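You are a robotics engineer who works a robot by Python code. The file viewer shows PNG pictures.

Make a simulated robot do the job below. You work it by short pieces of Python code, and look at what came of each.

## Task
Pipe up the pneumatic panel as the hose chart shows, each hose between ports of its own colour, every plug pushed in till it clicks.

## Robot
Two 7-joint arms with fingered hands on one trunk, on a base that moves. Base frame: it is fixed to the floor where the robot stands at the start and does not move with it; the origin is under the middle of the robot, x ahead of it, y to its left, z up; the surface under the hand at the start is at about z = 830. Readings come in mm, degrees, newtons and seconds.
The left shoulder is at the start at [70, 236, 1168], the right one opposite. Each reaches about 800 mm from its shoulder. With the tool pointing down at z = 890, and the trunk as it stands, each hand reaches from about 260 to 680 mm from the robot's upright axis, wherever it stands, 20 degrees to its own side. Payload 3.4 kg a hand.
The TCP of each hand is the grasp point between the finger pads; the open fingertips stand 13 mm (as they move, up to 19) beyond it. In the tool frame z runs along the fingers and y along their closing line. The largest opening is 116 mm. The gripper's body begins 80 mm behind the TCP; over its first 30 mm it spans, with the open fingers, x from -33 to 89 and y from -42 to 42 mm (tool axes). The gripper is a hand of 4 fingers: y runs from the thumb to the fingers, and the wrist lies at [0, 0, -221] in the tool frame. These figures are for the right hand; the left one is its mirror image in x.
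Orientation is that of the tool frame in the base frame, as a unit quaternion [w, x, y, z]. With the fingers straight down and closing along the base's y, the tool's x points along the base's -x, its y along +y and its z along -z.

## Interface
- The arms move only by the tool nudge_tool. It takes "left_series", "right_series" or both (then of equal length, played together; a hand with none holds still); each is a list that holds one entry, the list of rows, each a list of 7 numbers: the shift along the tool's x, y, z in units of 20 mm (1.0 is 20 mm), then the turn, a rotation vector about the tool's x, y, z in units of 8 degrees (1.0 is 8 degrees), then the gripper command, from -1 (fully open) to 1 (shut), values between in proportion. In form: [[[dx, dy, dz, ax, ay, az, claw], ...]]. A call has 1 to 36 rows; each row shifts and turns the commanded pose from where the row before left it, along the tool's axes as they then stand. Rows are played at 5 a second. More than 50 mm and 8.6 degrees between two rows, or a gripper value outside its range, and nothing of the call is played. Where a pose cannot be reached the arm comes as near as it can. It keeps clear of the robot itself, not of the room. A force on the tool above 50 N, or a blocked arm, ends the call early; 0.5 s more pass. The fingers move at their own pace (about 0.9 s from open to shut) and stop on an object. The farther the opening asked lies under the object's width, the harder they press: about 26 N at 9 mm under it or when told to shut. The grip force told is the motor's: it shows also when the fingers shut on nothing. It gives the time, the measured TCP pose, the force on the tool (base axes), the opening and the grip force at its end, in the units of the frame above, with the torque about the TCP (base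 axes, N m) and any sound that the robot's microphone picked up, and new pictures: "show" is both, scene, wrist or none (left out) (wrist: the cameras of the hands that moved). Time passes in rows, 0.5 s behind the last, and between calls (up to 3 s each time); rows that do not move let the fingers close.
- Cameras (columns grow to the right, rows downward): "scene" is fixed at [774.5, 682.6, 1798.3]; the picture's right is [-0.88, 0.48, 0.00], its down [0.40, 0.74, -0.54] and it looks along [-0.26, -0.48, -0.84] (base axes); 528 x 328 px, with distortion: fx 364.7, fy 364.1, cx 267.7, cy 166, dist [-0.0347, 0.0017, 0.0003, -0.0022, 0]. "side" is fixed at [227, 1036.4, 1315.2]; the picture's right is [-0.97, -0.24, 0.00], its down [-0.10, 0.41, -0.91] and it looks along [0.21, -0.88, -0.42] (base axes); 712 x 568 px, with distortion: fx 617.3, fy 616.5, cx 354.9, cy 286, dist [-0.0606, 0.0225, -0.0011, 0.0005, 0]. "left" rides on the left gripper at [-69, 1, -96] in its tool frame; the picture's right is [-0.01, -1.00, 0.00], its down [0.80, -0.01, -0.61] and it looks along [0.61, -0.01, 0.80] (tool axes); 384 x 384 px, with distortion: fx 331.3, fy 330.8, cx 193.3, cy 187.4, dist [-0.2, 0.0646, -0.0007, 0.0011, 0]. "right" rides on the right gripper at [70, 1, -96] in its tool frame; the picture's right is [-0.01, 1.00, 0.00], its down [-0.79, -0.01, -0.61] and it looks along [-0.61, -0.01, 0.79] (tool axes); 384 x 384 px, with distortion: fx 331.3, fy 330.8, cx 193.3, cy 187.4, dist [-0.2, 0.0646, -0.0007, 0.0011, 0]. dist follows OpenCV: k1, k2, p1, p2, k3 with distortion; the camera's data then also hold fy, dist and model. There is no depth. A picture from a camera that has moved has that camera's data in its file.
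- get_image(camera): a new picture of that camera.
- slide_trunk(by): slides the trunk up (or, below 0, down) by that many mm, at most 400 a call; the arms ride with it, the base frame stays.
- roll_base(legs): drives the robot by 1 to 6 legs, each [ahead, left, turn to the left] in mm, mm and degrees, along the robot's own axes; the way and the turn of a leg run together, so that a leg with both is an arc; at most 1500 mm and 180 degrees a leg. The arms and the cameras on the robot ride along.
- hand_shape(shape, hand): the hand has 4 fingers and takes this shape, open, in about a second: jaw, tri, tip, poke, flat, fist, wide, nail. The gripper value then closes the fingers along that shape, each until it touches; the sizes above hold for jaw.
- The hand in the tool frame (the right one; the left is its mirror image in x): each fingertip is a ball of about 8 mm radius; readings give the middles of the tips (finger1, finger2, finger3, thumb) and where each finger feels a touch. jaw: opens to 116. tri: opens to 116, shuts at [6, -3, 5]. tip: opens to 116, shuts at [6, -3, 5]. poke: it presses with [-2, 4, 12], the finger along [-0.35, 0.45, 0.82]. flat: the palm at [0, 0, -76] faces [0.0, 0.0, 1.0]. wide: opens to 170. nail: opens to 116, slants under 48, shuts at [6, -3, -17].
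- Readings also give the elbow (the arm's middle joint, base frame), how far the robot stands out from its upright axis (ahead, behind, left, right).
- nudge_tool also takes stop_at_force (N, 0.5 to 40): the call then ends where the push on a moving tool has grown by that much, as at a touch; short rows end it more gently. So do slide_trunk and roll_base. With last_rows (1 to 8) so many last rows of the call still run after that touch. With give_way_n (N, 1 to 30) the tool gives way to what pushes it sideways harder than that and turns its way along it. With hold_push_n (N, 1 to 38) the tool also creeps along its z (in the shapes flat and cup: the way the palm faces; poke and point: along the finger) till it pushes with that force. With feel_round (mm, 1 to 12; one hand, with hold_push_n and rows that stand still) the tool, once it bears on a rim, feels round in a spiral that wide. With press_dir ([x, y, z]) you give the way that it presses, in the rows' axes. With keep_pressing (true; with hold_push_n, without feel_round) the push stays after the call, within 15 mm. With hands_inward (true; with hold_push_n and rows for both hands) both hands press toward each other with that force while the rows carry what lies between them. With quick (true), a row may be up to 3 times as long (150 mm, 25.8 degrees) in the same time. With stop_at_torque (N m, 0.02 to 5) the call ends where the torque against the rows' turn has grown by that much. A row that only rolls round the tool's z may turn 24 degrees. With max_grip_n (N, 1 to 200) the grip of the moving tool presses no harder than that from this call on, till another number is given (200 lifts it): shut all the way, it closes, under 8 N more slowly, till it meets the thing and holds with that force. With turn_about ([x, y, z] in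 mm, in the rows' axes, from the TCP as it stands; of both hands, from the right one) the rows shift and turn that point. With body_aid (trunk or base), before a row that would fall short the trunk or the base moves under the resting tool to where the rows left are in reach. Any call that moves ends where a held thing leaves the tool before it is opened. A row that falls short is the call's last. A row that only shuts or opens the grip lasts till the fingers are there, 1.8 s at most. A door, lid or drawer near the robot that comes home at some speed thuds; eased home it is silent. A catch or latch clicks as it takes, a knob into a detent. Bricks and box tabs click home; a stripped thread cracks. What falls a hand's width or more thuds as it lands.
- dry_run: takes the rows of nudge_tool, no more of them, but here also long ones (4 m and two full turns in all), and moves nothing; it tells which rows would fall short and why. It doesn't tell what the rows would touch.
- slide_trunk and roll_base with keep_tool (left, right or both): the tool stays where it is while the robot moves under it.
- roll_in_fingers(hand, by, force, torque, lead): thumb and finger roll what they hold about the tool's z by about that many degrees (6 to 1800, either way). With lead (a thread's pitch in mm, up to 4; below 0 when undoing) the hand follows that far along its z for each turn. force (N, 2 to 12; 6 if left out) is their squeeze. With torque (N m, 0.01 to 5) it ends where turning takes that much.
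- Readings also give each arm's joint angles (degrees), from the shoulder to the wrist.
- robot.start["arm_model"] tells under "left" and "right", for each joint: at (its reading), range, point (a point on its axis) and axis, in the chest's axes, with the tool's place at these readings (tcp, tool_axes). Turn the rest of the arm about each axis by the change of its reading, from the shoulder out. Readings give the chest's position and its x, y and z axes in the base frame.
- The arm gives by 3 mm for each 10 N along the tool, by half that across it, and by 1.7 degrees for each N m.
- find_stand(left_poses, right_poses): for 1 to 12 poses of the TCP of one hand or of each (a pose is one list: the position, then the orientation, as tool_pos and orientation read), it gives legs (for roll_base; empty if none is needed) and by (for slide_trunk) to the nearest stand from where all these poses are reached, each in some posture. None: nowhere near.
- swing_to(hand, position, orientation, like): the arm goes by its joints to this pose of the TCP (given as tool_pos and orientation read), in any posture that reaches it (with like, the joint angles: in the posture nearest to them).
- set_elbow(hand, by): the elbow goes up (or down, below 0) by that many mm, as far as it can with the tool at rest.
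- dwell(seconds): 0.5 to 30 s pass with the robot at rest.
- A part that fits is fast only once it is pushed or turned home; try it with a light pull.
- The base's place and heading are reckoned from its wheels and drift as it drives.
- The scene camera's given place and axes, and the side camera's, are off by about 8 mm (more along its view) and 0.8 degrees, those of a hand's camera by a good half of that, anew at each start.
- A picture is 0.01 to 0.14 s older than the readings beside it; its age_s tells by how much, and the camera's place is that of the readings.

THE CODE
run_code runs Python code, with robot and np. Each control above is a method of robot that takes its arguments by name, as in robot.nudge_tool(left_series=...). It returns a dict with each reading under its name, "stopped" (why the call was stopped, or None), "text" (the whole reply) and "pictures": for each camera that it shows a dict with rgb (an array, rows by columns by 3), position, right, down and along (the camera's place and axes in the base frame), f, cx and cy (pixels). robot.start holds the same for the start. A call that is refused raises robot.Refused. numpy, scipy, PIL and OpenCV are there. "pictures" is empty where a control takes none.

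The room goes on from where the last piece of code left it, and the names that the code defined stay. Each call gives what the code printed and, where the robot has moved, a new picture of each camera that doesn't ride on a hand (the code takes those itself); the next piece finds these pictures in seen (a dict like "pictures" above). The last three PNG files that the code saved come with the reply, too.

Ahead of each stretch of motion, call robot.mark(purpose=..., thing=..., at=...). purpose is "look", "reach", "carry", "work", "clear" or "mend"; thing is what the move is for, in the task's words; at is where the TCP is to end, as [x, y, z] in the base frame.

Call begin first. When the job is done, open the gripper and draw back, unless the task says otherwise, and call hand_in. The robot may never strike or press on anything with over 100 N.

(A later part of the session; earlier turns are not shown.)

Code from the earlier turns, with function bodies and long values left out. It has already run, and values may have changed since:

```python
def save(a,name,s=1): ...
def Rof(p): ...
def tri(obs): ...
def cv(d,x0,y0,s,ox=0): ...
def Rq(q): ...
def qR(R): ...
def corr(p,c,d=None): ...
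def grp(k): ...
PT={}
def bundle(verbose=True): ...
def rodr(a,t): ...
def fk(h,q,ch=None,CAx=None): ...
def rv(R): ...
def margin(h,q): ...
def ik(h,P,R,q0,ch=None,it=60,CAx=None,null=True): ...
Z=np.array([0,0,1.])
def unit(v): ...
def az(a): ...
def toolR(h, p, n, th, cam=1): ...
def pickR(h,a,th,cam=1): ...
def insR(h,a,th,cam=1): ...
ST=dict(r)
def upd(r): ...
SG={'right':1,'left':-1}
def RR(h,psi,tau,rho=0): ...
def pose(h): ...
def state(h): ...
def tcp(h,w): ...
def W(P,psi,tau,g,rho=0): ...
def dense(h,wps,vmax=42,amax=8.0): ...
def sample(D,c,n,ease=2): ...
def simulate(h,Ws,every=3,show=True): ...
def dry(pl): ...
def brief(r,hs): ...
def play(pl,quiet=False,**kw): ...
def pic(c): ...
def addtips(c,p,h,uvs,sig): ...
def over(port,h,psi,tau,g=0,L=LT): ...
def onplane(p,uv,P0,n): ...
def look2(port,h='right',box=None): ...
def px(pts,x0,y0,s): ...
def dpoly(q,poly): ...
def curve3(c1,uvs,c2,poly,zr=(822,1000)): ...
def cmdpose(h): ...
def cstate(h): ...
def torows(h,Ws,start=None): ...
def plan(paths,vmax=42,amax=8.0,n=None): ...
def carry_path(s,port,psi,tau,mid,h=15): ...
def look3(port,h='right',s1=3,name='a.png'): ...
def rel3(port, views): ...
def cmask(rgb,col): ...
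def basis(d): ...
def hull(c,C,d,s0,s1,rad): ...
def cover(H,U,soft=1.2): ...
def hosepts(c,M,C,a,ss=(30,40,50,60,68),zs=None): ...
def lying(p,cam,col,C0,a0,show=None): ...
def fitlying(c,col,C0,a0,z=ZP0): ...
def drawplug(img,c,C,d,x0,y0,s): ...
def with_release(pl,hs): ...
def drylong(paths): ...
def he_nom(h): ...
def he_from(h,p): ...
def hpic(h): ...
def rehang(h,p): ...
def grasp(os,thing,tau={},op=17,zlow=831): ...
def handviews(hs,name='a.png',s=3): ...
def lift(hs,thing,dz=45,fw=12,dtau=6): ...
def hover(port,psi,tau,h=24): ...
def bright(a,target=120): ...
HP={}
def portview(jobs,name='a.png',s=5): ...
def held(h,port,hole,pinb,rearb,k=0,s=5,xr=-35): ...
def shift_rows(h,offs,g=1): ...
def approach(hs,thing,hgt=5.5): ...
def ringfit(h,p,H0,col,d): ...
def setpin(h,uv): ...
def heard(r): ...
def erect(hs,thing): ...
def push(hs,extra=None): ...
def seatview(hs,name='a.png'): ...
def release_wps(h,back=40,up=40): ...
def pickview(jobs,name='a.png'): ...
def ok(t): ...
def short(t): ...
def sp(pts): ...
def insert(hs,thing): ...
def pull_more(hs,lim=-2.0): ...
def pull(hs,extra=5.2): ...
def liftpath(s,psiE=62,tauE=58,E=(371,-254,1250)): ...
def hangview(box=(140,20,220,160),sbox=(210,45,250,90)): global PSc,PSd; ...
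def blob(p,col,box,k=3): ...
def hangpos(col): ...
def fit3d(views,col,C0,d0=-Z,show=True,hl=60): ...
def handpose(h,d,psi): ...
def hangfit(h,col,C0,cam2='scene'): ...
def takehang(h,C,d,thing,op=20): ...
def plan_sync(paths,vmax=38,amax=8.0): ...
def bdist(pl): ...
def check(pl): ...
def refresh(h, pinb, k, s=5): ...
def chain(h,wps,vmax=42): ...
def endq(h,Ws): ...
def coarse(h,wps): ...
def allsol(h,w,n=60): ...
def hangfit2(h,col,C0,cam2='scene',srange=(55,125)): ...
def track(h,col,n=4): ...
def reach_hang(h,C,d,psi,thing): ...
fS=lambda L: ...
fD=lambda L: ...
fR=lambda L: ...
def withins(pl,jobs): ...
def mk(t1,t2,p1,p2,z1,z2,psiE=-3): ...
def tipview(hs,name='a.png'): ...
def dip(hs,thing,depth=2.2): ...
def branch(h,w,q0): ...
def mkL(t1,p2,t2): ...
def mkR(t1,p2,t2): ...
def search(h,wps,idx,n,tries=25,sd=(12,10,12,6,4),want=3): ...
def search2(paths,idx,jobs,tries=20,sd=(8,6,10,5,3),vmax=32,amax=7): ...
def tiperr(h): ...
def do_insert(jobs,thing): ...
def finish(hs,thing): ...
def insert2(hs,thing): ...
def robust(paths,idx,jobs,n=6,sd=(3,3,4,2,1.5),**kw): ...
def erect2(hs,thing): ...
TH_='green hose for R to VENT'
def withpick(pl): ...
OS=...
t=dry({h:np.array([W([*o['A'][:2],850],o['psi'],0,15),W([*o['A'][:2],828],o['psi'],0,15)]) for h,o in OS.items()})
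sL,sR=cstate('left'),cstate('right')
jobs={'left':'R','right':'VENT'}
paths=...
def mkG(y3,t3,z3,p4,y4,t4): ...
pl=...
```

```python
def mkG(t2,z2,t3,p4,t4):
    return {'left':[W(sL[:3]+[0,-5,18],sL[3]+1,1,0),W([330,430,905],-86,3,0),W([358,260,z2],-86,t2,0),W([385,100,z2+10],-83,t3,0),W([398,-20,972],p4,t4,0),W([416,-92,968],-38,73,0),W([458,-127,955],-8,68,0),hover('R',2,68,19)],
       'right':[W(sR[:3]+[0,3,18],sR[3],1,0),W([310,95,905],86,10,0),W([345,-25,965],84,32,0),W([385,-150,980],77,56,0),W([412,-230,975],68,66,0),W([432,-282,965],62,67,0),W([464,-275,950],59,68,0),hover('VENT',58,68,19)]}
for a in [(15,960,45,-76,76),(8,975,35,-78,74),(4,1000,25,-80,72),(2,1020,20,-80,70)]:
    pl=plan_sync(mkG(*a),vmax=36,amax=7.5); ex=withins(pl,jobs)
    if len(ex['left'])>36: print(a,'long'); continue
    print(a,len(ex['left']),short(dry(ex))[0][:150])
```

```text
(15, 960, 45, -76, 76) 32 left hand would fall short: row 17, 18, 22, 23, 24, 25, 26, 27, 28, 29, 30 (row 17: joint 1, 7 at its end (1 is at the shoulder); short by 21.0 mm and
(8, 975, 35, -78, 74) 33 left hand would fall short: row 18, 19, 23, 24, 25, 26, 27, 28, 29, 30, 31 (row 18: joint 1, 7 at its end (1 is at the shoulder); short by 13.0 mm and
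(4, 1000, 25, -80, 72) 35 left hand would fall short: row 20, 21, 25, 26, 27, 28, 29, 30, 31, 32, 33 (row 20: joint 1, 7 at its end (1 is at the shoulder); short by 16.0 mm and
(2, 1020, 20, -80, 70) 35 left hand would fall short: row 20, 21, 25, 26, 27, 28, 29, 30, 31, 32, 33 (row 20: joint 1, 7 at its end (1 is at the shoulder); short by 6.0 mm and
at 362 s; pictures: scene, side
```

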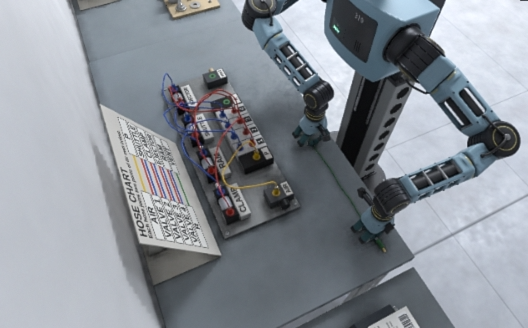

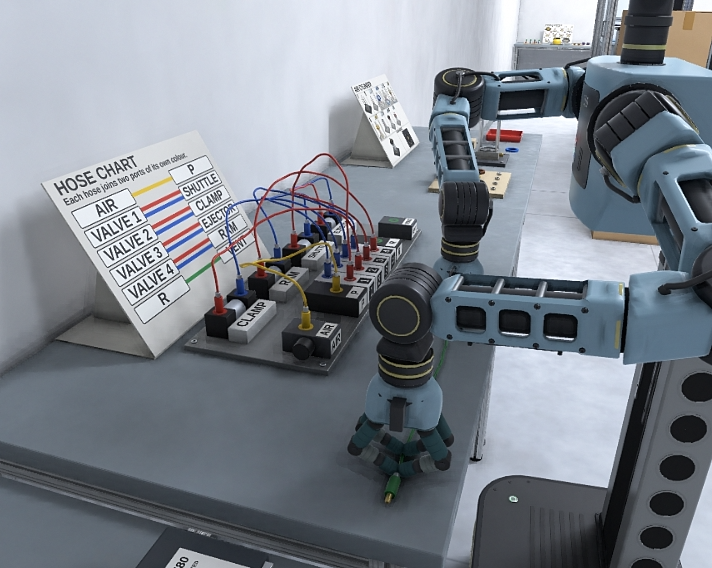

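```python
paths={'left':[W(sL[:3]+[0,-5,18],sL[3]+1,1,0),W([330,440,900],-83,14,0),W([365,290,960],-77,45,0),W([390,100,972],-76,70,0),W([400,-60,968],-74,78,0)],
       'right':[W(sR[:3]+[0,3,18],sR[3],1,0),W([310,95,905],86,14,0),W([352,5,968],84,42,0),W([388,-135,978],76,62,0),W([412,-255,970],66,66,0)]}
pl=plan_sync(paths,vmax=34,amax=7)
if check(pl):
    print(bdist(pl))
    robot.mark(purpose='carry',thing=TH_,at=tcp('left',hover('R',2,68,19))[0].tolist()); r=play(pl); print(r['left_elbow'])
    p2={'left':[W([416,-100,968],-40,73,0),W([458,-127,955],-8,68,0),hover('R',2,68,19)],'right':[W([432,-282,965],62,67,0),W([464,-275,950],59,68,0),hover('VENT',58,68,19)]}
    print(short(dry(withins(plan_sync(p2,vmax=28,amax=6.5),jobs))))
    save(np.hstack([hpic('left')['rgb'],hpic('right')['rgb']]),'b.png',1.5)
```

```text
20 ['every row is in reach'] {'left': 1, 'right': 0}
[314. 299. 281. 264. 252. 245. 240. 235. 229. 224. 220. 216. 212. 207. 201. 195. 188. 181. 177. 174.]
left G [402.9 -58.8 967.2 -74.   77.8  -0. ] F [-0.1, -0.7, -0.5] T [0.01, -0.02, 0.0] w 0.0 gf 6.8 q [  15.   27.  -39.  123. -113.   42. -121.]
right G [ 410.2 -255.6  970.2   65.9   66.1    0.2] F [0.4, 0.5, 0.0] T [0.01, 0.01, -0.04] w 0.0 gf 7.2 q [ 107.   99. -124.  121.  -33.   42. -172.]
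t 367.0 stopped None ["left joints allow a turn about the tool's z of: [130.0, -180.0]", "right joints allow a turn about the tool's z of: [350.0, 0.0]"]
[155.8, 345.2, 929.6]
['left hand would fall short: row 5, 6, 7, 8, 9, 10, 11, 12, 13, 14 (row 5: joint 5 at its end (1 is at the shoulder); short by 6.0 mm and 5.0 degrees; the last pose is in reach with the trunk moved by ', 'right hand would fall short: row 9, 10, 11, 12, 13, 15, 16 (row 9: joint 3, 7 at its end (1 is at the shoulder); short by 7.0 mm and 0.0 degrees; another posture of the arm reaches the last pose; with']
at 367 s; pictures: scene, side, b.png
```

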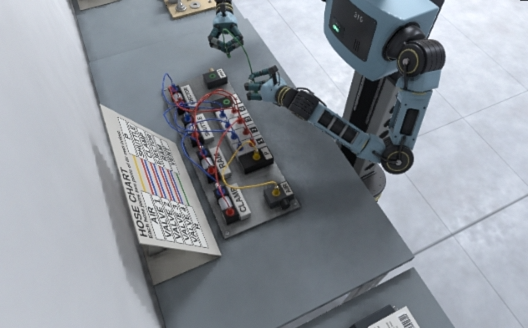

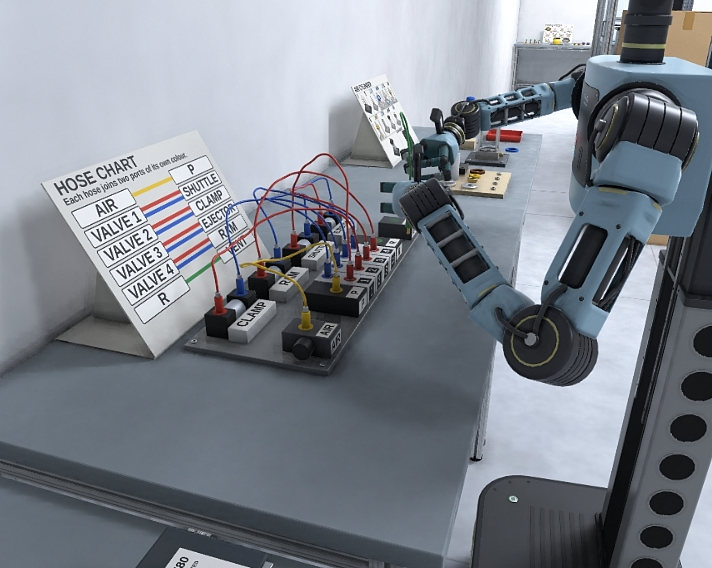

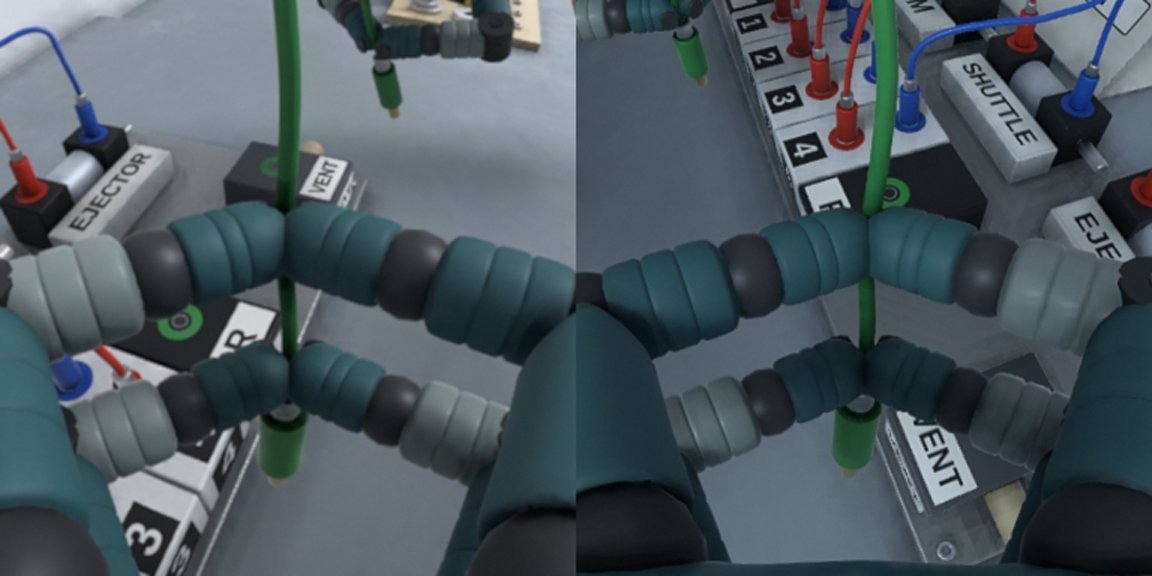

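```python
robot.mark(purpose='carry',thing=TH_,at=tcp('left',hover('R',2,68,19))[0].tolist())
r=upd(robot.set_elbow(hand='left',by=170)); brief(r,['left','right']); print(r['left_elbow'],r['text'][:200])
for psi in (58,48,40,30):
    p2={'left':[W([416,-100,968],-40,73,0),W([458,-127,955],-8,68,0),hover('R',2,68,19)],'right':[W([432,-280,965],(66+psi)/2,67,0),W([464,-275,950],psi+2,68,0),hover('VENT',psi,68,19)]}
    print(psi,short(dry(withins(plan_sync(p2,vmax=28,amax=6.5),jobs))))
```

```text
left G [403.  -58.6 967.4 -74.2  77.8  -0. ] F [-0.7, 0.1, -0.3] T [-0.03, -0.03, -0.01] w 0.0 gf 6.6 q [  67.   47.  -93.  123. -159.    6.  -45.]
right G [ 410.1 -255.1  970.3   65.8   66.1    0.1] F [-1.2, 0.1, 0.2] T [-0.02, -0.02, -0.03] w 0.0 gf 6.8 q [ 107.   99. -124.  121.  -33.   42. -173.]
t 368.9 stopped None []
[260.5, 416.0, 1085.9] t: 368.9
left_tool_pos: [408.8, -78.9, 982.3]
left_orientation: [0.501, 0.469, 0.621, -0.379]
left_ft_force: [-0.7, 0.1, -0.3]
left_torque: [-0.03, -0.03, -0.01]
left_gripper_width: 0.0
left_finger_fo
58 ['left hand would fall short: row 5, 6, 7, 8, 9, 10, 11, 12, 13, 14 (row 5: joint 5 at its end (1 is at the shoulder); short by 6.0 mm and 5.0 degrees; another posture of the arm reaches the last pose; ', 'right hand would fall short: row 9, 10, 11, 12, 13, 15, 16 (row 9: joint 3, 7 at its end (1 is at the shoulder); short by 8.0 mm and 0.0 degrees; another posture of the arm reaches the last pose; with']
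48 ['left hand would fall short: row 5, 6, 7, 8, 9, 10, 11, 12, 13, 14 (row 5: joint 5 at its end (1 is at the shoulder); short by 6.0 mm and 5.0 degrees; another posture of the arm reaches the last pose; ', 'right hand would fall short: row 12, 13, 15, 16 (row 12: joint 3, 7 at its end (1 is at the shoulder); short by 10.0 mm and 1.0 degrees; another posture of the arm reaches the last pose; with body_aid']
40 ['left hand would fall short: row 5, 6, 7, 8, 9, 10, 11, 12, 13, 14 (row 5: joint 5 at its end (1 is at the shoulder); short by 6.0 mm and 5.0 degrees; another posture of the arm reaches the last pose; ', 'right hand would fall short: row 13, 14 (row 13: joint 3, 7 at its end (1 is at the shoulder); short by 4.0 mm and 0.0 degrees; another posture of the arm reaches the last pose; with body_aid the robo']
30 ['left hand would fall short: row 5, 6, 7, 8, 9, 10, 11, 12, 13, 14 (row 5: joint 5 at its end (1 is at the shoulder); short by 6.0 mm and 5.0 degrees; another posture of the arm reaches the last pose; ', 'right hand would fall short: row 13 (row 13: joint 7 at its end (1 is at the shoulder); short by 4.0 mm and 0.0 degrees; another posture of the arm reaches the last pose; with body_aid the robot looks']
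at 369 s; pictures: scene, side
```

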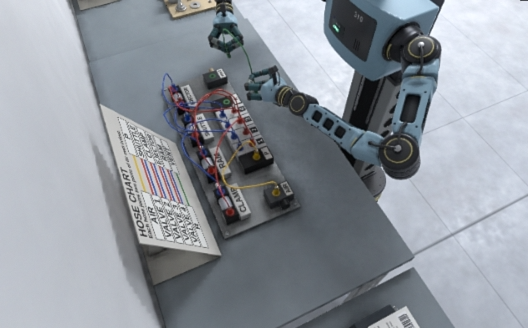

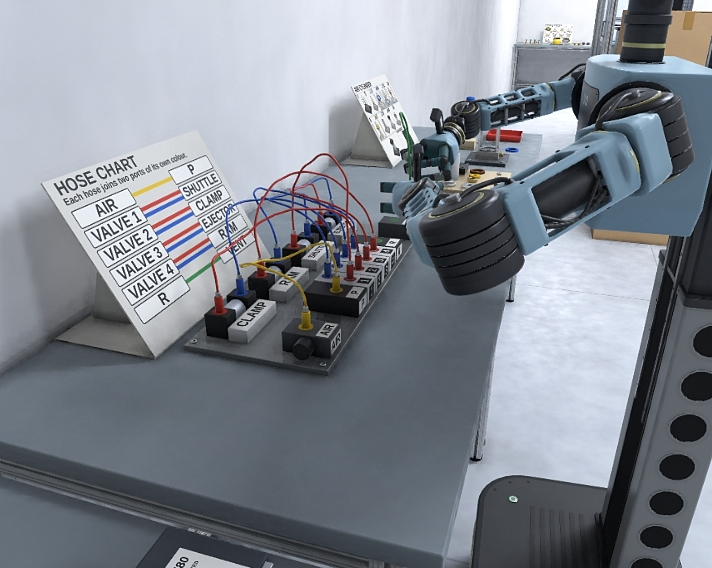

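```python
tail=[W([458,-127,955],-8,70,0),hover('R',2,68,19)]
cands={'A':[W([404,-72,966],-74,88,0),W([410,-92,966],-50,84,0)],
'B':[W([403,-66,966],-79,83,0),W([405,-78,965],-74,90,0),W([414,-100,965],-45,80,0)],
'C':[W([403,-66,966],-82,80,0),W([405,-78,965],-76,88,0),W([414,-100,965],-45,80,0)],
'D':[W([400,-75,960],-84,82,0),W([403,-92,955],-78,90,0),W([416,-110,960],-45,80,0)]}
for k,c in cands.items():
    pl=plan({'left':c+tail},vmax=28,amax=6.5); ex=withins(pl,{'left':'R'}); print(k,len(pl['left']),short(dry(ex))[0][:160], len(search('left',c+tail,list(range(len(c))),len(pl['left']),tries=5,want=5,sd=(2,2,2,1,1))))
```

```text
left ok 0 of 5 []
A 16 left hand would fall short: row 8, 9, 10, 11, 12, 13, 14, 15, 16 (row 8: the arm would meet the robot's body; short by 8.0 mm and 6.0 degrees; another posture o 0
left ok 5 of 5 [-458, -459, -459, -458, -459]
B 17 every row is in reach 5
left ok 5 of 5 [-458, -458, -458, -459, -458]
C 18 every row is in reach 5
left ok 5 of 5 [-459, -459, -459, -458, -459]
D 18 every row is in reach 5
at 369 s; pictures: scene, side
```

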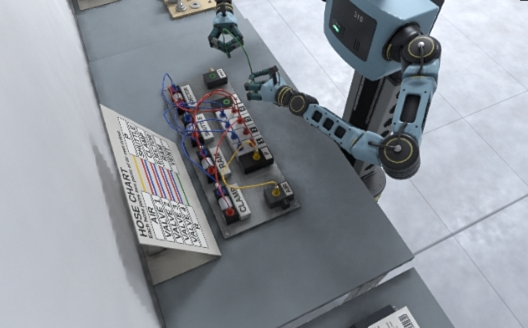

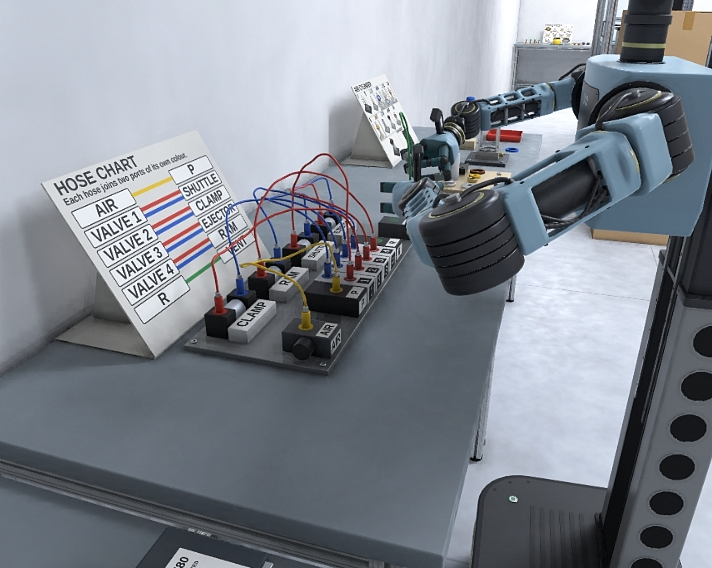

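```python
def selfmotion(h,w,q0,sgn,n=14):
    ch=np.array(ST['chest position']); C=np.array(ST['chest axes']).T; P,R=tcp(h,w); q=np.array(q0,float); prev=None
    for i in range(n):
        for k in range(25):
            p,Rt,pts,axs=fk(h,q,ch,C); J=np.vstack([np.cross(axs,p-pts).T/300,axs.T]); dq=np.linalg.pinv(J)@np.r_[(P-p)/300,rv(R@Rt.T)]; q+=np.degrees(dq*min(1,.15/max(np.abs(dq).max(),1e-9)))
        if i%2==0: print('  ',q.round(),pts[3].round())
        nv=np.linalg.svd(J)[2][-1]
        if prev is None: nv*=sgn*np.sign(nv[2])
        elif nv@prev<0: nv=-nv
        prev=nv; q=q+nv*14
q0=ST['right_joint angles']
print('now'); selfmotion('right',cstate('right'),q0,1)
print('VENT 50'); selfmotion('right',W(PT['VENT']+38*Z,50,67,0),q0,1)
```

```text
now
   [ 107.   98. -124.  121.  -33.   41. -172.] [  58. -514. 1145.]
   [  87.   97. -105.  121.  -28.   39. -176.] [  62. -514. 1158.]
   [  67.   97.  -87.  121.  -24.   38. -179.] [  66. -515. 1168.]
   [  47.   97.  -68.  121.  -19.   38. -183.] [  70. -514. 1179.]
   [  27.   99.  -50.  121.  -13.   37. -188.] [  75. -513. 1193.]
   [   9.  103.  -34.  121.   -4.   36. -196.] [  85. -510. 1215.]
   [  -6.  110.  -25.  121.   12.   36. -209.] [ 103. -500. 1247.]
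VENT 50
   [ 103.   86. -134.  112.    2.   20. -203.] [ 113. -511. 1155.]
   [  84.   87. -114.  112.   -3.   20. -199.] [ 110. -511. 1149.]
   [  65.   87.  -95.  112.   -7.   20. -196.] [ 107. -511. 1145.]
   [  45.   87.  -75.  112.  -10.   20. -193.] [ 105. -511. 1140.]
   [  26.   86.  -55.  112.  -14.   20. -190.] [ 102. -511. 1135.]
   [   8.   85.  -35.  112.  -20.   21. -185.] [  98. -510. 1127.]
   [  -7.   81.  -18.  112.  -32.   23. -176.] [  90. -508. 1111.]
at 369 s; pictures: scene, side
```

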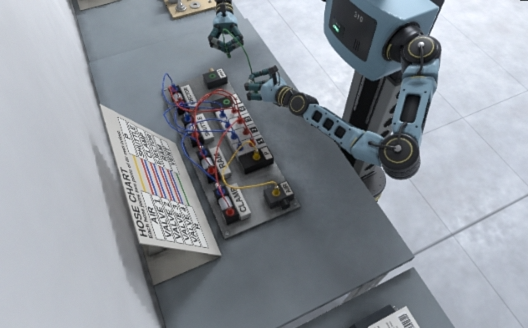

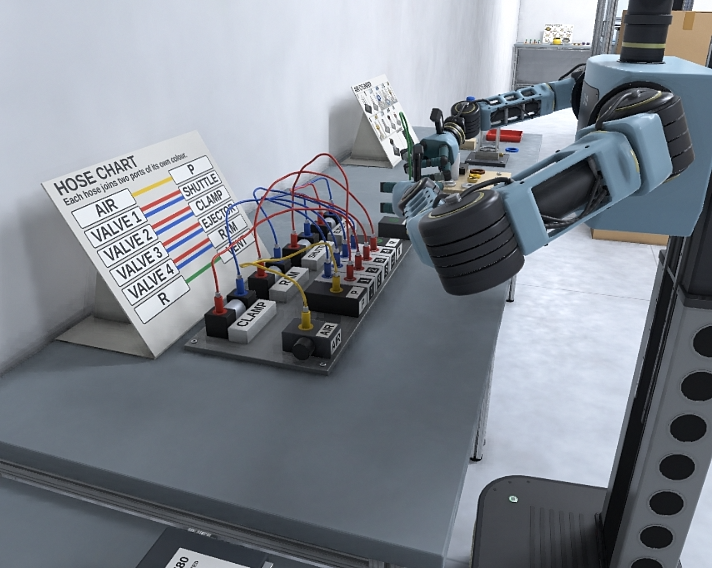

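```python
def mkV(psi,tau1,x1,z1,tauE=67):
    return [W([x1,-268,z1],(66+psi)/2-4,tau1,0),W([490,-256,z1-15],psi,(tau1+tauE)/2,0),hover('VENT',psi,tauE,19)]
for psi in (50,42,35,30):
    for tau1,x1,z1 in ((56,455,985),(60,460,975),(66,450,970)):
        pl=plan({'right':mkV(psi,tau1,x1,z1)},n=15); print(psi,tau1,short(dry(withins(pl,{'right':'VENT'})))[0][:130])
```

```text
50 56 every row is in reach
50 60 right hand would fall short: row 14 (row 14: joint 7 at its end (1 is at the shoulder); short by 3.0 mm and 0.0 degrees; another p
50 66 every row is in reach
42 56 right hand would fall short: row 16 (row 16: joint 7 at its end (1 is at the shoulder); short by 5.0 mm and 0.0 degrees; another p
42 60 right hand would fall short: row 16 (row 16: joint 7 at its end (1 is at the shoulder); short by 5.0 mm and 0.0 degrees; another p
42 66 right hand would fall short: row 16 (row 16: joint 7 at its end (1 is at the shoulder); short by 5.0 mm and 0.0 degrees; another p
35 56 right hand would fall short: row 16 (row 16: joint 5 at its end (1 is at the shoulder); short by 5.0 mm and 0.0 degrees; another p
35 60 right hand would fall short: row 16 (row 16: joint 5 at its end (1 is at the shoulder); short by 5.0 mm and 0.0 degrees; another p
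35 66 right hand would fall short: row 16 (row 16: joint 5 at its end (1 is at the shoulder); short by 5.0 mm and 0.0 degrees; another p
30 56 every row is in reach
30 60 right hand would fall short: row 14 (row 14: joint 5 at its end (1 is at the shoulder); short by 4.0 mm and 1.0 degrees; another p
30 66 every row is in reach
at 369 s; pictures: scene, side
```

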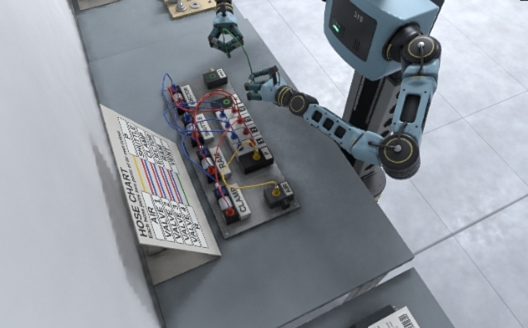

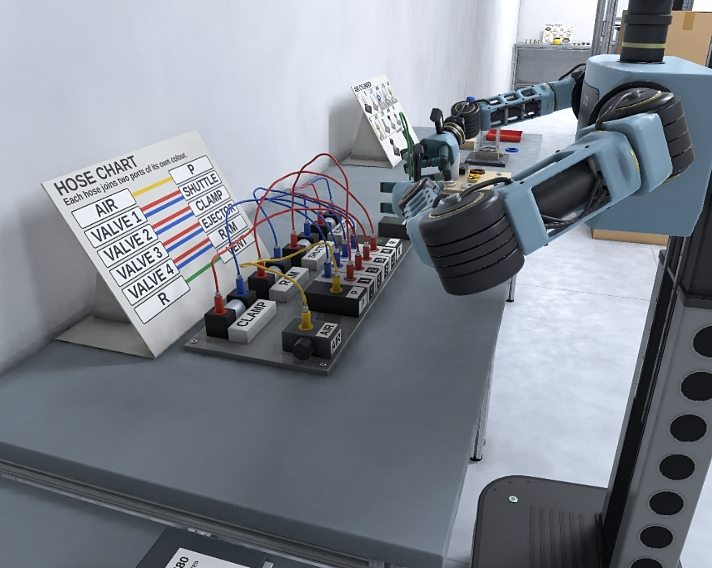

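```python
def handpts(h,w):
    P,R=tcp(h,w); pts=[]
    for x in (-19,19):
        for s in (-1,1):
            a,b,c=np.array([x,s*7,-16.]),np.array([x,s*64,-30.]),np.array([x,s*30,-80.])
            pts+=[a+(b-a)*f for f in np.linspace(0,1,6)]+[b+(c-b)*f for f in np.linspace(0,1,6)]
    for z in (-90,-120,-150):
        pts+=[np.array([x,y,z]) for x in (-22,22) for y in (-31,31)]
    pts.append(np.array([70*SG[h],0,-96.]))
    return P+np.array(pts)@R.T
def gap(pl): return np.array([np.linalg.norm(handpts('left',a)[:,None]-handpts('right',b)[None],axis=2).min()-22 for a,b in zip(pl['left'],pl['right'])]).round()
wL=cands['B']+[W([458,-122,955],-8,70,0),hover('R',2,68,19)]
for yy,t1 in ((-285,56),(-280,54),(-275,56)):
    wR=[W([462,yy,988],54,t1,0),W([488,yy+14,968],50,61,0),hover('VENT',50,67,19)]
    pl=plan({'left':wL,'right':wR},vmax=28,amax=6.5); ex=withins(pl,jobs); print(yy,short(dry(ex)),gap(ex),bdist(pl))
```

```text
-285 ['right hand would fall short: row 16 (row 16: joint 7 at its end (1 is at the shoulder); short by 4.0 mm and 1.0 degrees; another posture of the arm reaches the last pose; with body_aid the robot looks'] [134. 135. 130. 121. 113. 105.  98.  89.  80.  68.  55.  39.  21.  10.  14.  19.  21.  26.  33.] [176. 177. 177. 175. 174. 174. 174. 172. 169. 165. 158. 150. 139. 128. 117. 113. 111.]
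-280 ['every row is in reach'] [133. 133. 127. 117. 108.  99.  91.  83.  74.  63.  50.  36.  19.   8.  13.  18.  21.  26.  33.] [175. 175. 174. 170. 168. 167. 167. 165. 163. 159. 154. 146. 136. 126. 116. 112. 111.]
-275 ['every row is in reach'] [133. 133. 127. 116. 106.  97.  89.  80.  71.  59.  46.  31.  14.   4.  11.  18.  21.  26.  33.] [175. 175. 174. 169. 167. 165. 164. 162. 160. 155. 149. 141. 132. 123. 114. 112. 111.]
at 369 s; pictures: scene, side
```

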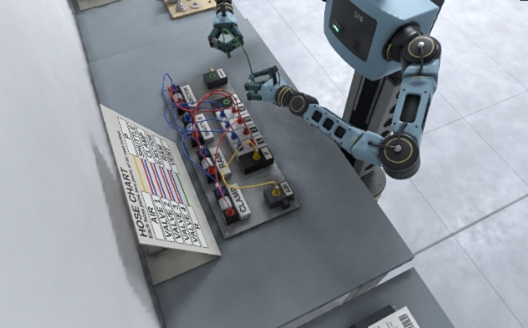

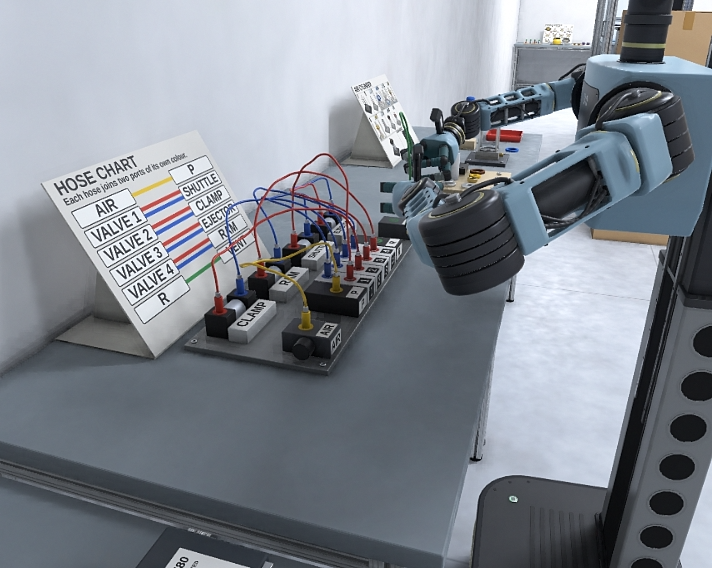

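```python
def mkF(yy,t1,psi):
    return {'left':[W([403,-66,966],-79,83,0),W([405,-76,965],-74,90,0),W([414,-92,965],-45,80,0),W([462,-112,955],-7,70,0),hover('R',2,68,19)],
            'right':[W([422,-260,976],63,63,0),W([440,-270,984],58,t1+3,0),W([470,yy,986],psi+2,t1,0),W([490,yy+6,968],psi,(t1+67)/2,0),hover('VENT',psi,67,19)]}
best=None
for a in [(-282,55,50),(-282,52,50),(-280,55,54),(-282,52,56),(-280,50,58)]:
    pl=plan_sync(mkF(*a),vmax=28,amax=6.5); ex=withins(pl,jobs); t=dry(ex); print(a,short(t)[0][:110],gap(ex).min(),gap(ex)[-3:])
    if ok(t) and best is None and gap(ex).min()>=17: best=pl
```

```text
(-282, 55, 50) right hand would fall short: row 17 (row 17: joint 7 at its end (1 is at the shoulder); short by 6.0 mm and 1. 21.0 [21. 26. 33.]
(-282, 52, 50) right hand would fall short: row 17 (row 17: joint 7 at its end (1 is at the shoulder); short by 6.0 mm and 1. 21.0 [21. 26. 33.]
(-280, 55, 54) every row is in reach 21.0 [21. 26. 34.]
(-282, 52, 56) right hand would fall short: row 16 (row 16: joint 7 at its end (1 is at the shoulder); short by 5.0 mm and 1. 21.0 [21. 26. 35.]
(-280, 50, 58) right hand would fall short: row 16 (row 16: joint 7 at its end (1 is at the shoulder); short by 5.0 mm and 1. 21.0 [21. 26. 35.]
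at 369 s; pictures: scene, side
```

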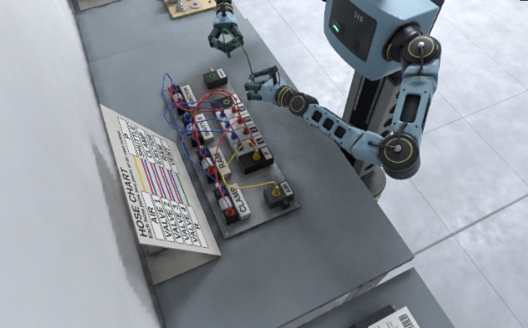

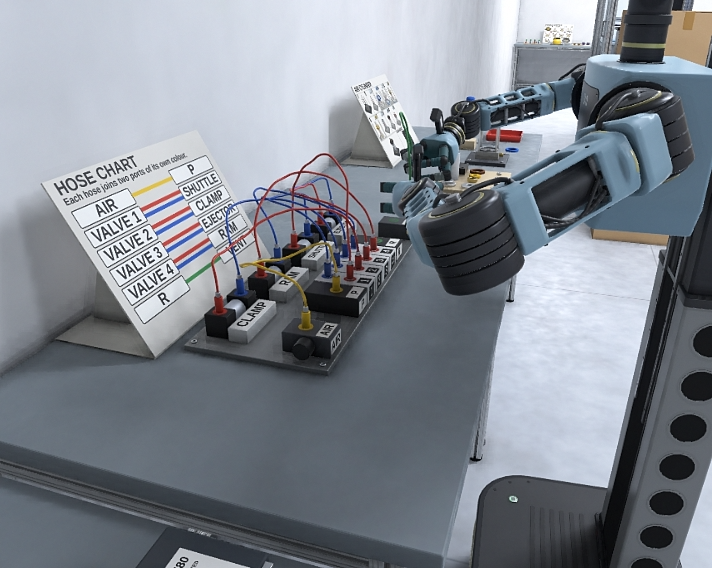

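```python
pl=best
robot.mark(purpose='carry',thing=TH_,at=tcp('left',pl['left'][-1])[0].tolist()); r=play(pl); print(r['right_elbow'],r['left_elbow'])
portview(jobs); save(np.hstack([HP['left']['rgb'],HP['right']['rgb']]),'b.png',1.5)
ex={h:np.array([W(PT[p]+z*Z+x*az(pl[h][-1][3]),pl[h][-1][3],pl[h][-1][4],0) for z,x in ((60,18),(52,18),(49,18),(47,9),(45,0),(38,0),(31,0))]) for h,p in jobs.items()}
print(short(dry(ex)))
```

```text
left G [ 496.5 -128.   936.9    1.    68.2    0.1] F [-0.2, -0.3, 0.2] T [0.02, -0.01, 0.02] w 0.0 gf 4.9 q [  84.  -11. -109.   87.   19.  -93. -159.]
right G [ 489.2 -260.6  945.5   54.1   65.    -0.2] F [-0.3, 0.2, 0.4] T [0.02, -0.03, -0.01] w 0.0 gf 7.0 q [  92.   86. -113.  112.  -25.   25. -173.]
t 373.5 stopped None ['right hand out of reach, approached as far as the arm can: row 16 (row 16: joint 7 at its end (1 is at the shoulder); short by 5.0 mm and 1.0 degrees)', "left joints allow a turn about the tool's z of: [30.0, -210.0]", "right joints allow a turn about the tool's z of: [350.0, 0.0]"]
[119.2, -506.2, 1156.4] [327.8, 157.8, 1131.6]
['every row is in reach']
at 374 s; pictures: scene, side, a.png, b.png
```

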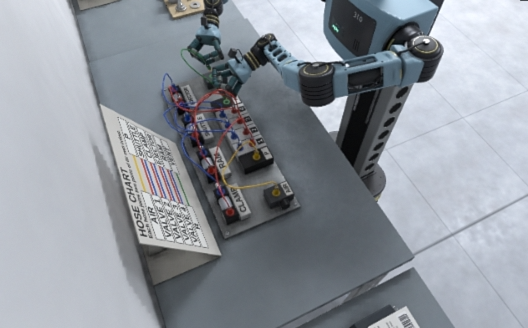

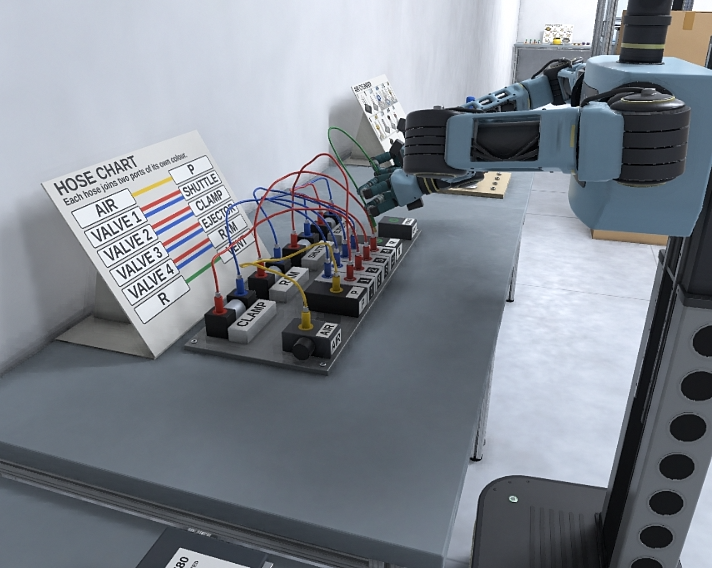

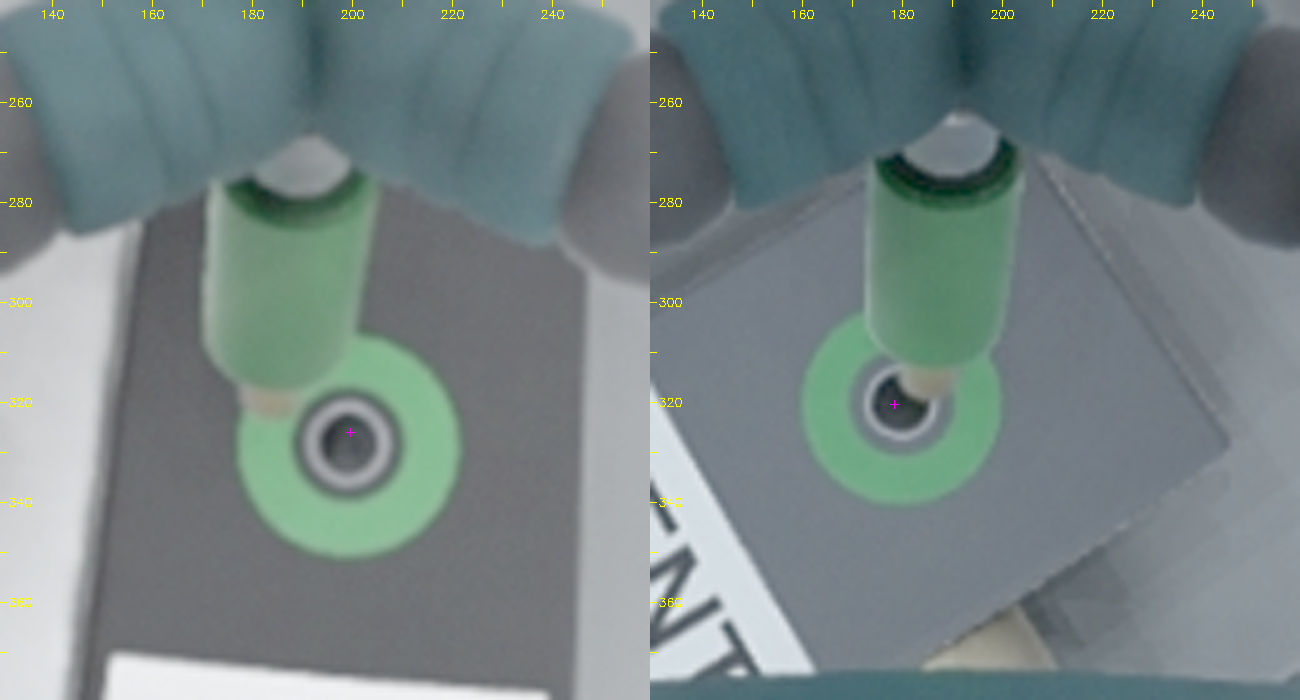

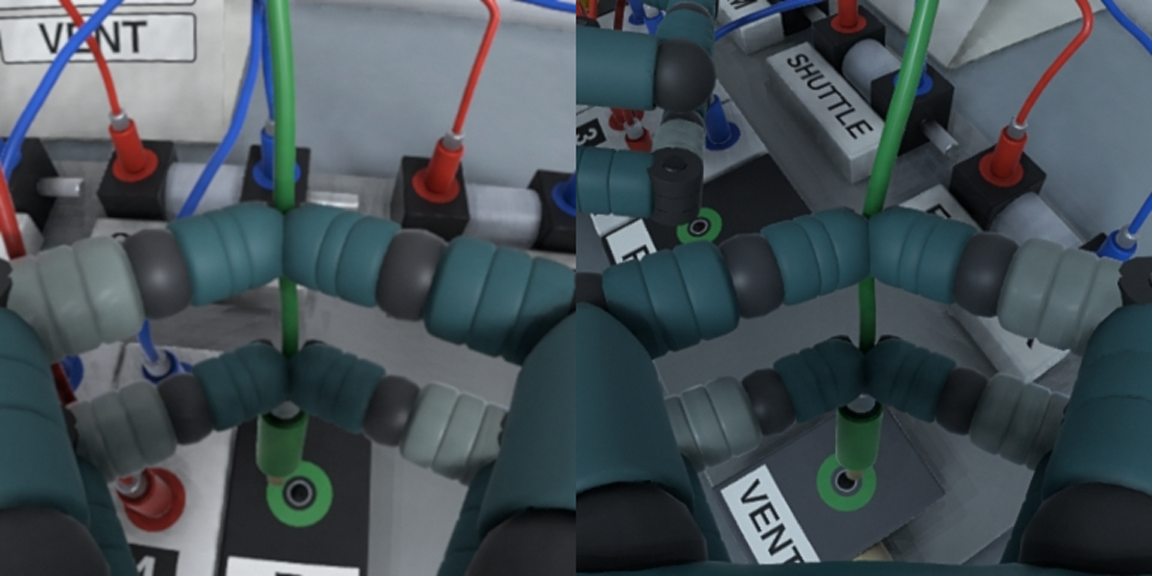

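```python
robot.mark(purpose='carry',thing=TH_,at=pose('right')[0].tolist())
r=upd(robot.set_elbow(hand='right',by=-150)); brief(r,['left','right']); print(r['right_elbow'])
portview(jobs)
```

```text
left G [ 496.4 -127.9  937.8    0.9   68.1   -0.1] F [-0.2, 1.2, -0.7] T [-0.02, 0.05, -0.04] w 0.0 gf 6.7 q [  84.  -11. -109.   87.   19.  -92. -159.]
right G [ 487.5 -251.1  946.3   55.8   65.8   -0.3] F [-2.3, -6.2, -1.7] T [0.2, -0.08, 0.15] w 0.0 gf 7.4 q [  -4.   58.    1.  112.  -74.   50. -143.]
t 376.6 stopped None []
[90.9, -468.9, 1016.3]
at 377 s; pictures: scene, side, a.png
```

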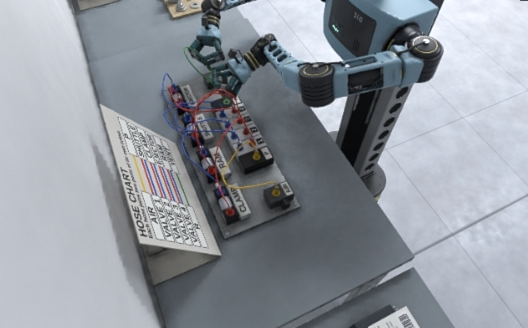

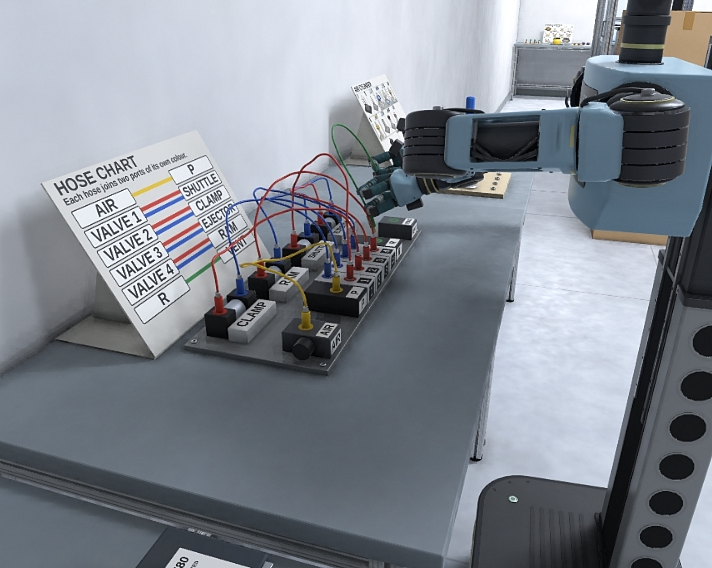

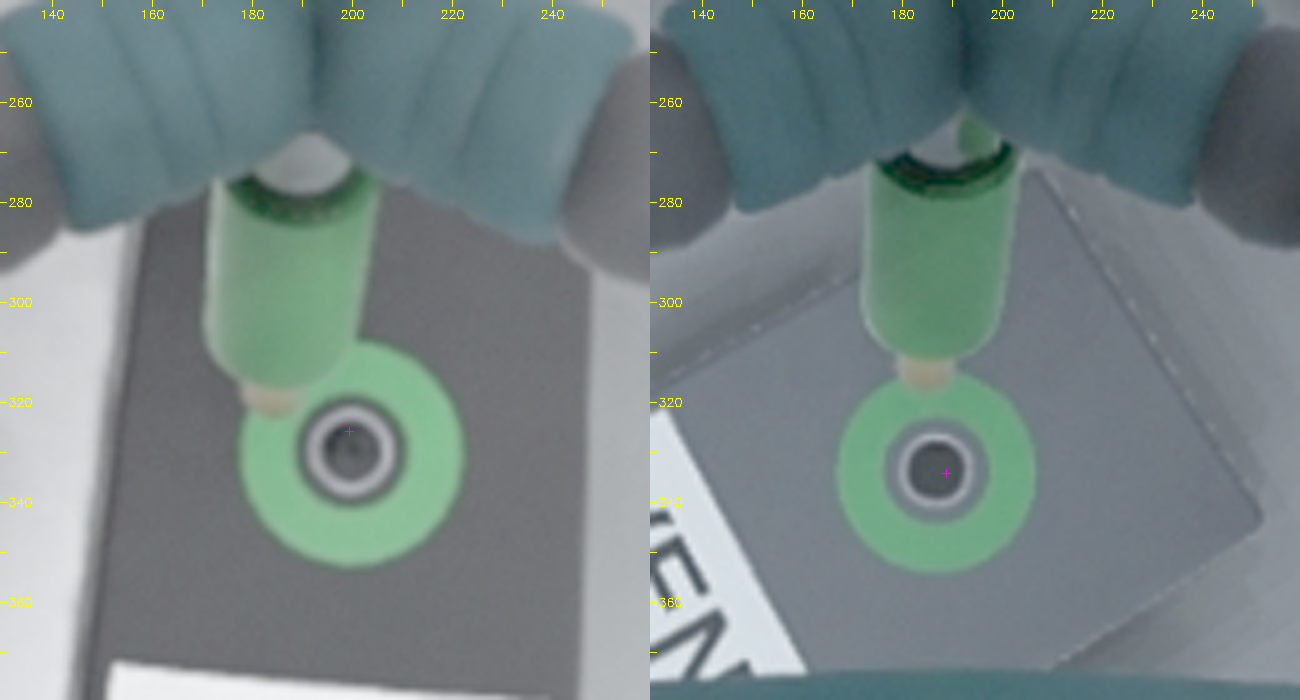

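```python
r=upd(robot.dwell(seconds=0.5)); brief(r,['left','right'])
print({h:(cmdpose(h)[0]-pose(h)[0]).round(1) for h in jobs})
portview(jobs)
```

```text
left G [ 496.  -129.   938.1    0.9   68.2   -0.1] F [0.7, -1.6, -0.2] T [0.02, 0.01, 0.0] w 0.0 gf 6.8 q [  84.  -11. -109.   87.   19.  -92. -159.]
right G [ 487.6 -261.3  945.1   54.3   65.2   -0.1] F [-0.7, -0.7, -0.4] T [0.0, 0.01, 0.01] w 0.0 gf 6.9 q [  -4.   53.    5.  112.  -79.   53. -141.]
t 377.6 stopped None []
{'left': array([-0.2,  1.3,  0.4]), 'right': array([ 0.3,  3.1, -0.2])}
at 378 s; pictures: scene, side, a.png
```

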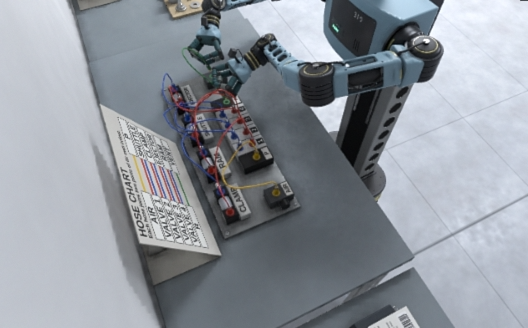

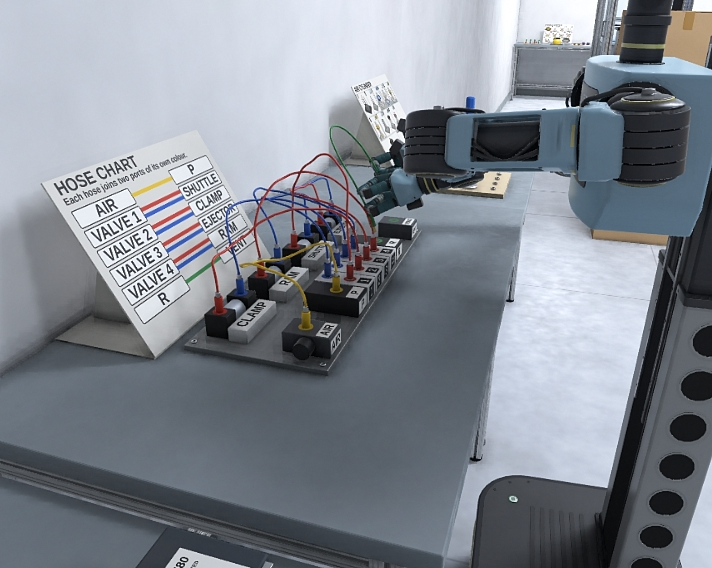

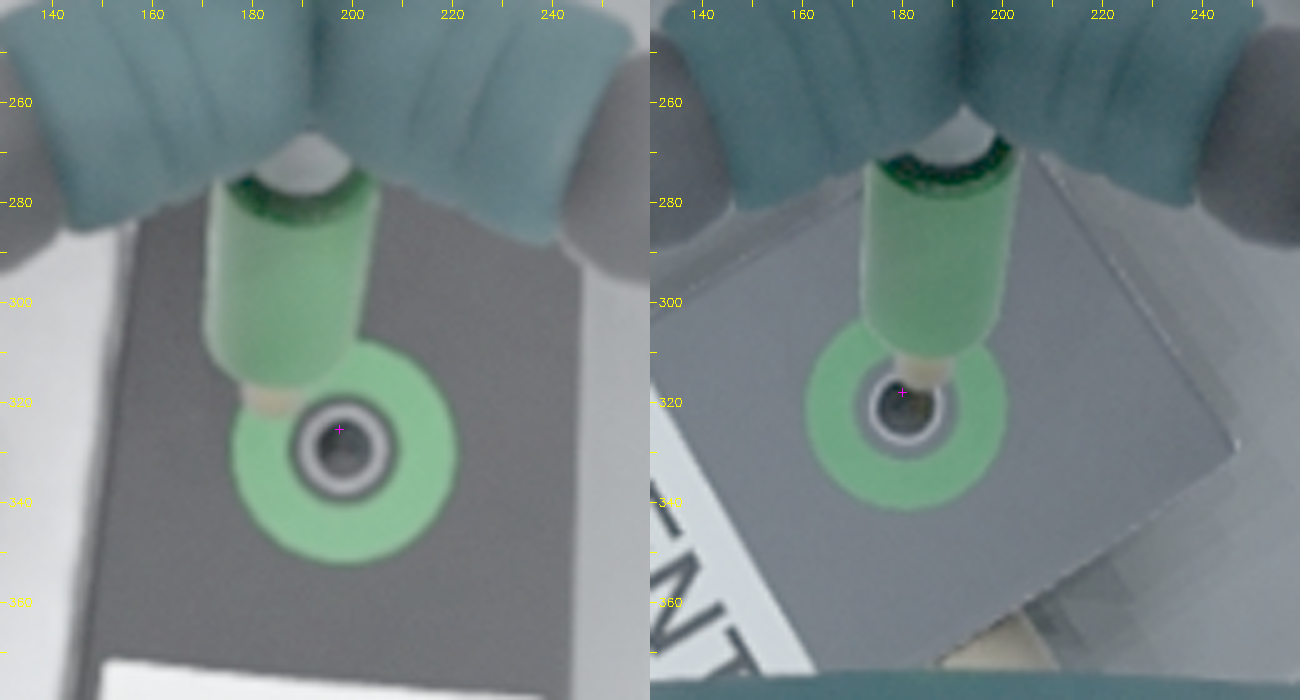

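```python
done=do_insert({'left':('R',(343,449),(274,418),(299,227)),'right':('VENT',(906,409),(924,391),(943,199))},TH_)
```

```text
left pin drift px [0. 0.] 1.0
left hole-map [-2.1 -0.4  0. ] tip-hole [ 2.7  7.1 23.5] tip [ 69.4   3.6 -13.5] rear [ 35.    1.3 -13.9] tilt 21
right pin drift px [0. 0.] 0.99
right hole-map [-0.7 -1.9  0. ] tip-hole [ 3.4 -0.2 31.4] tip [-69.4  -3.9 -12.5] rear [-35.   -1.5 -12.4] tilt 25
left G [ 494.4 -135.8  919.4    0.9   68.2   -0.1] F [1.3, 0.3, -0.3] T [-0.02, -0.02, 0.03] w 0.0 gf 7.8 q [  82.  -13. -111.   84.   18.  -92. -158.]
right G [ 484.9 -258.5  919.5   54.2   65.2   -0.1] F [-0.6, -0.3, 0.1] T [0.0, -0.01, -0.02] w 0.0 gf 7.3 q [  -6.   51.    4.  110.  -80.   52. -145.]
t 379.1 stopped None ["left joints allow a turn about the tool's z of: [30.0, -200.0]", "right joints allow a turn about the tool's z of: [340.0, -20.0]"]
left tip-hole [ 0.8 -0.3  4.8] res 0.05
right tip-hole [0.7 1.4 5.8] res 0.05
left tip-hole [ 0.3  1.7 -0.5] F [0.8, 0.2, 1.9]
right tip-hole [-0.2 -0.7 -1. ] F [1.8, 1.6, 4.9]
erect {'left': [1.2, 0.4, 2.6], 'right': [0.6, 0.5, 6.1]} None []
push {'left': [2.7, -0.3, 21.7], 'right': [1.6, 0.2, 17.4]} None ['heard: snap, snap']
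left J over port [-4.6  0.5 28.3]
right J over port [-2.8 -0.1 29.1]
snapped all: True
pull {'left': [0.0, 0.7, -5.1], 'right': [-0.8, -1.0, -4.9]} []
left J over port [-2.8 -0.4 33. ]
right J over port [-2.5  0.2 32.8]
at 385 s; pictures: scene, side, b.png, a.png
```

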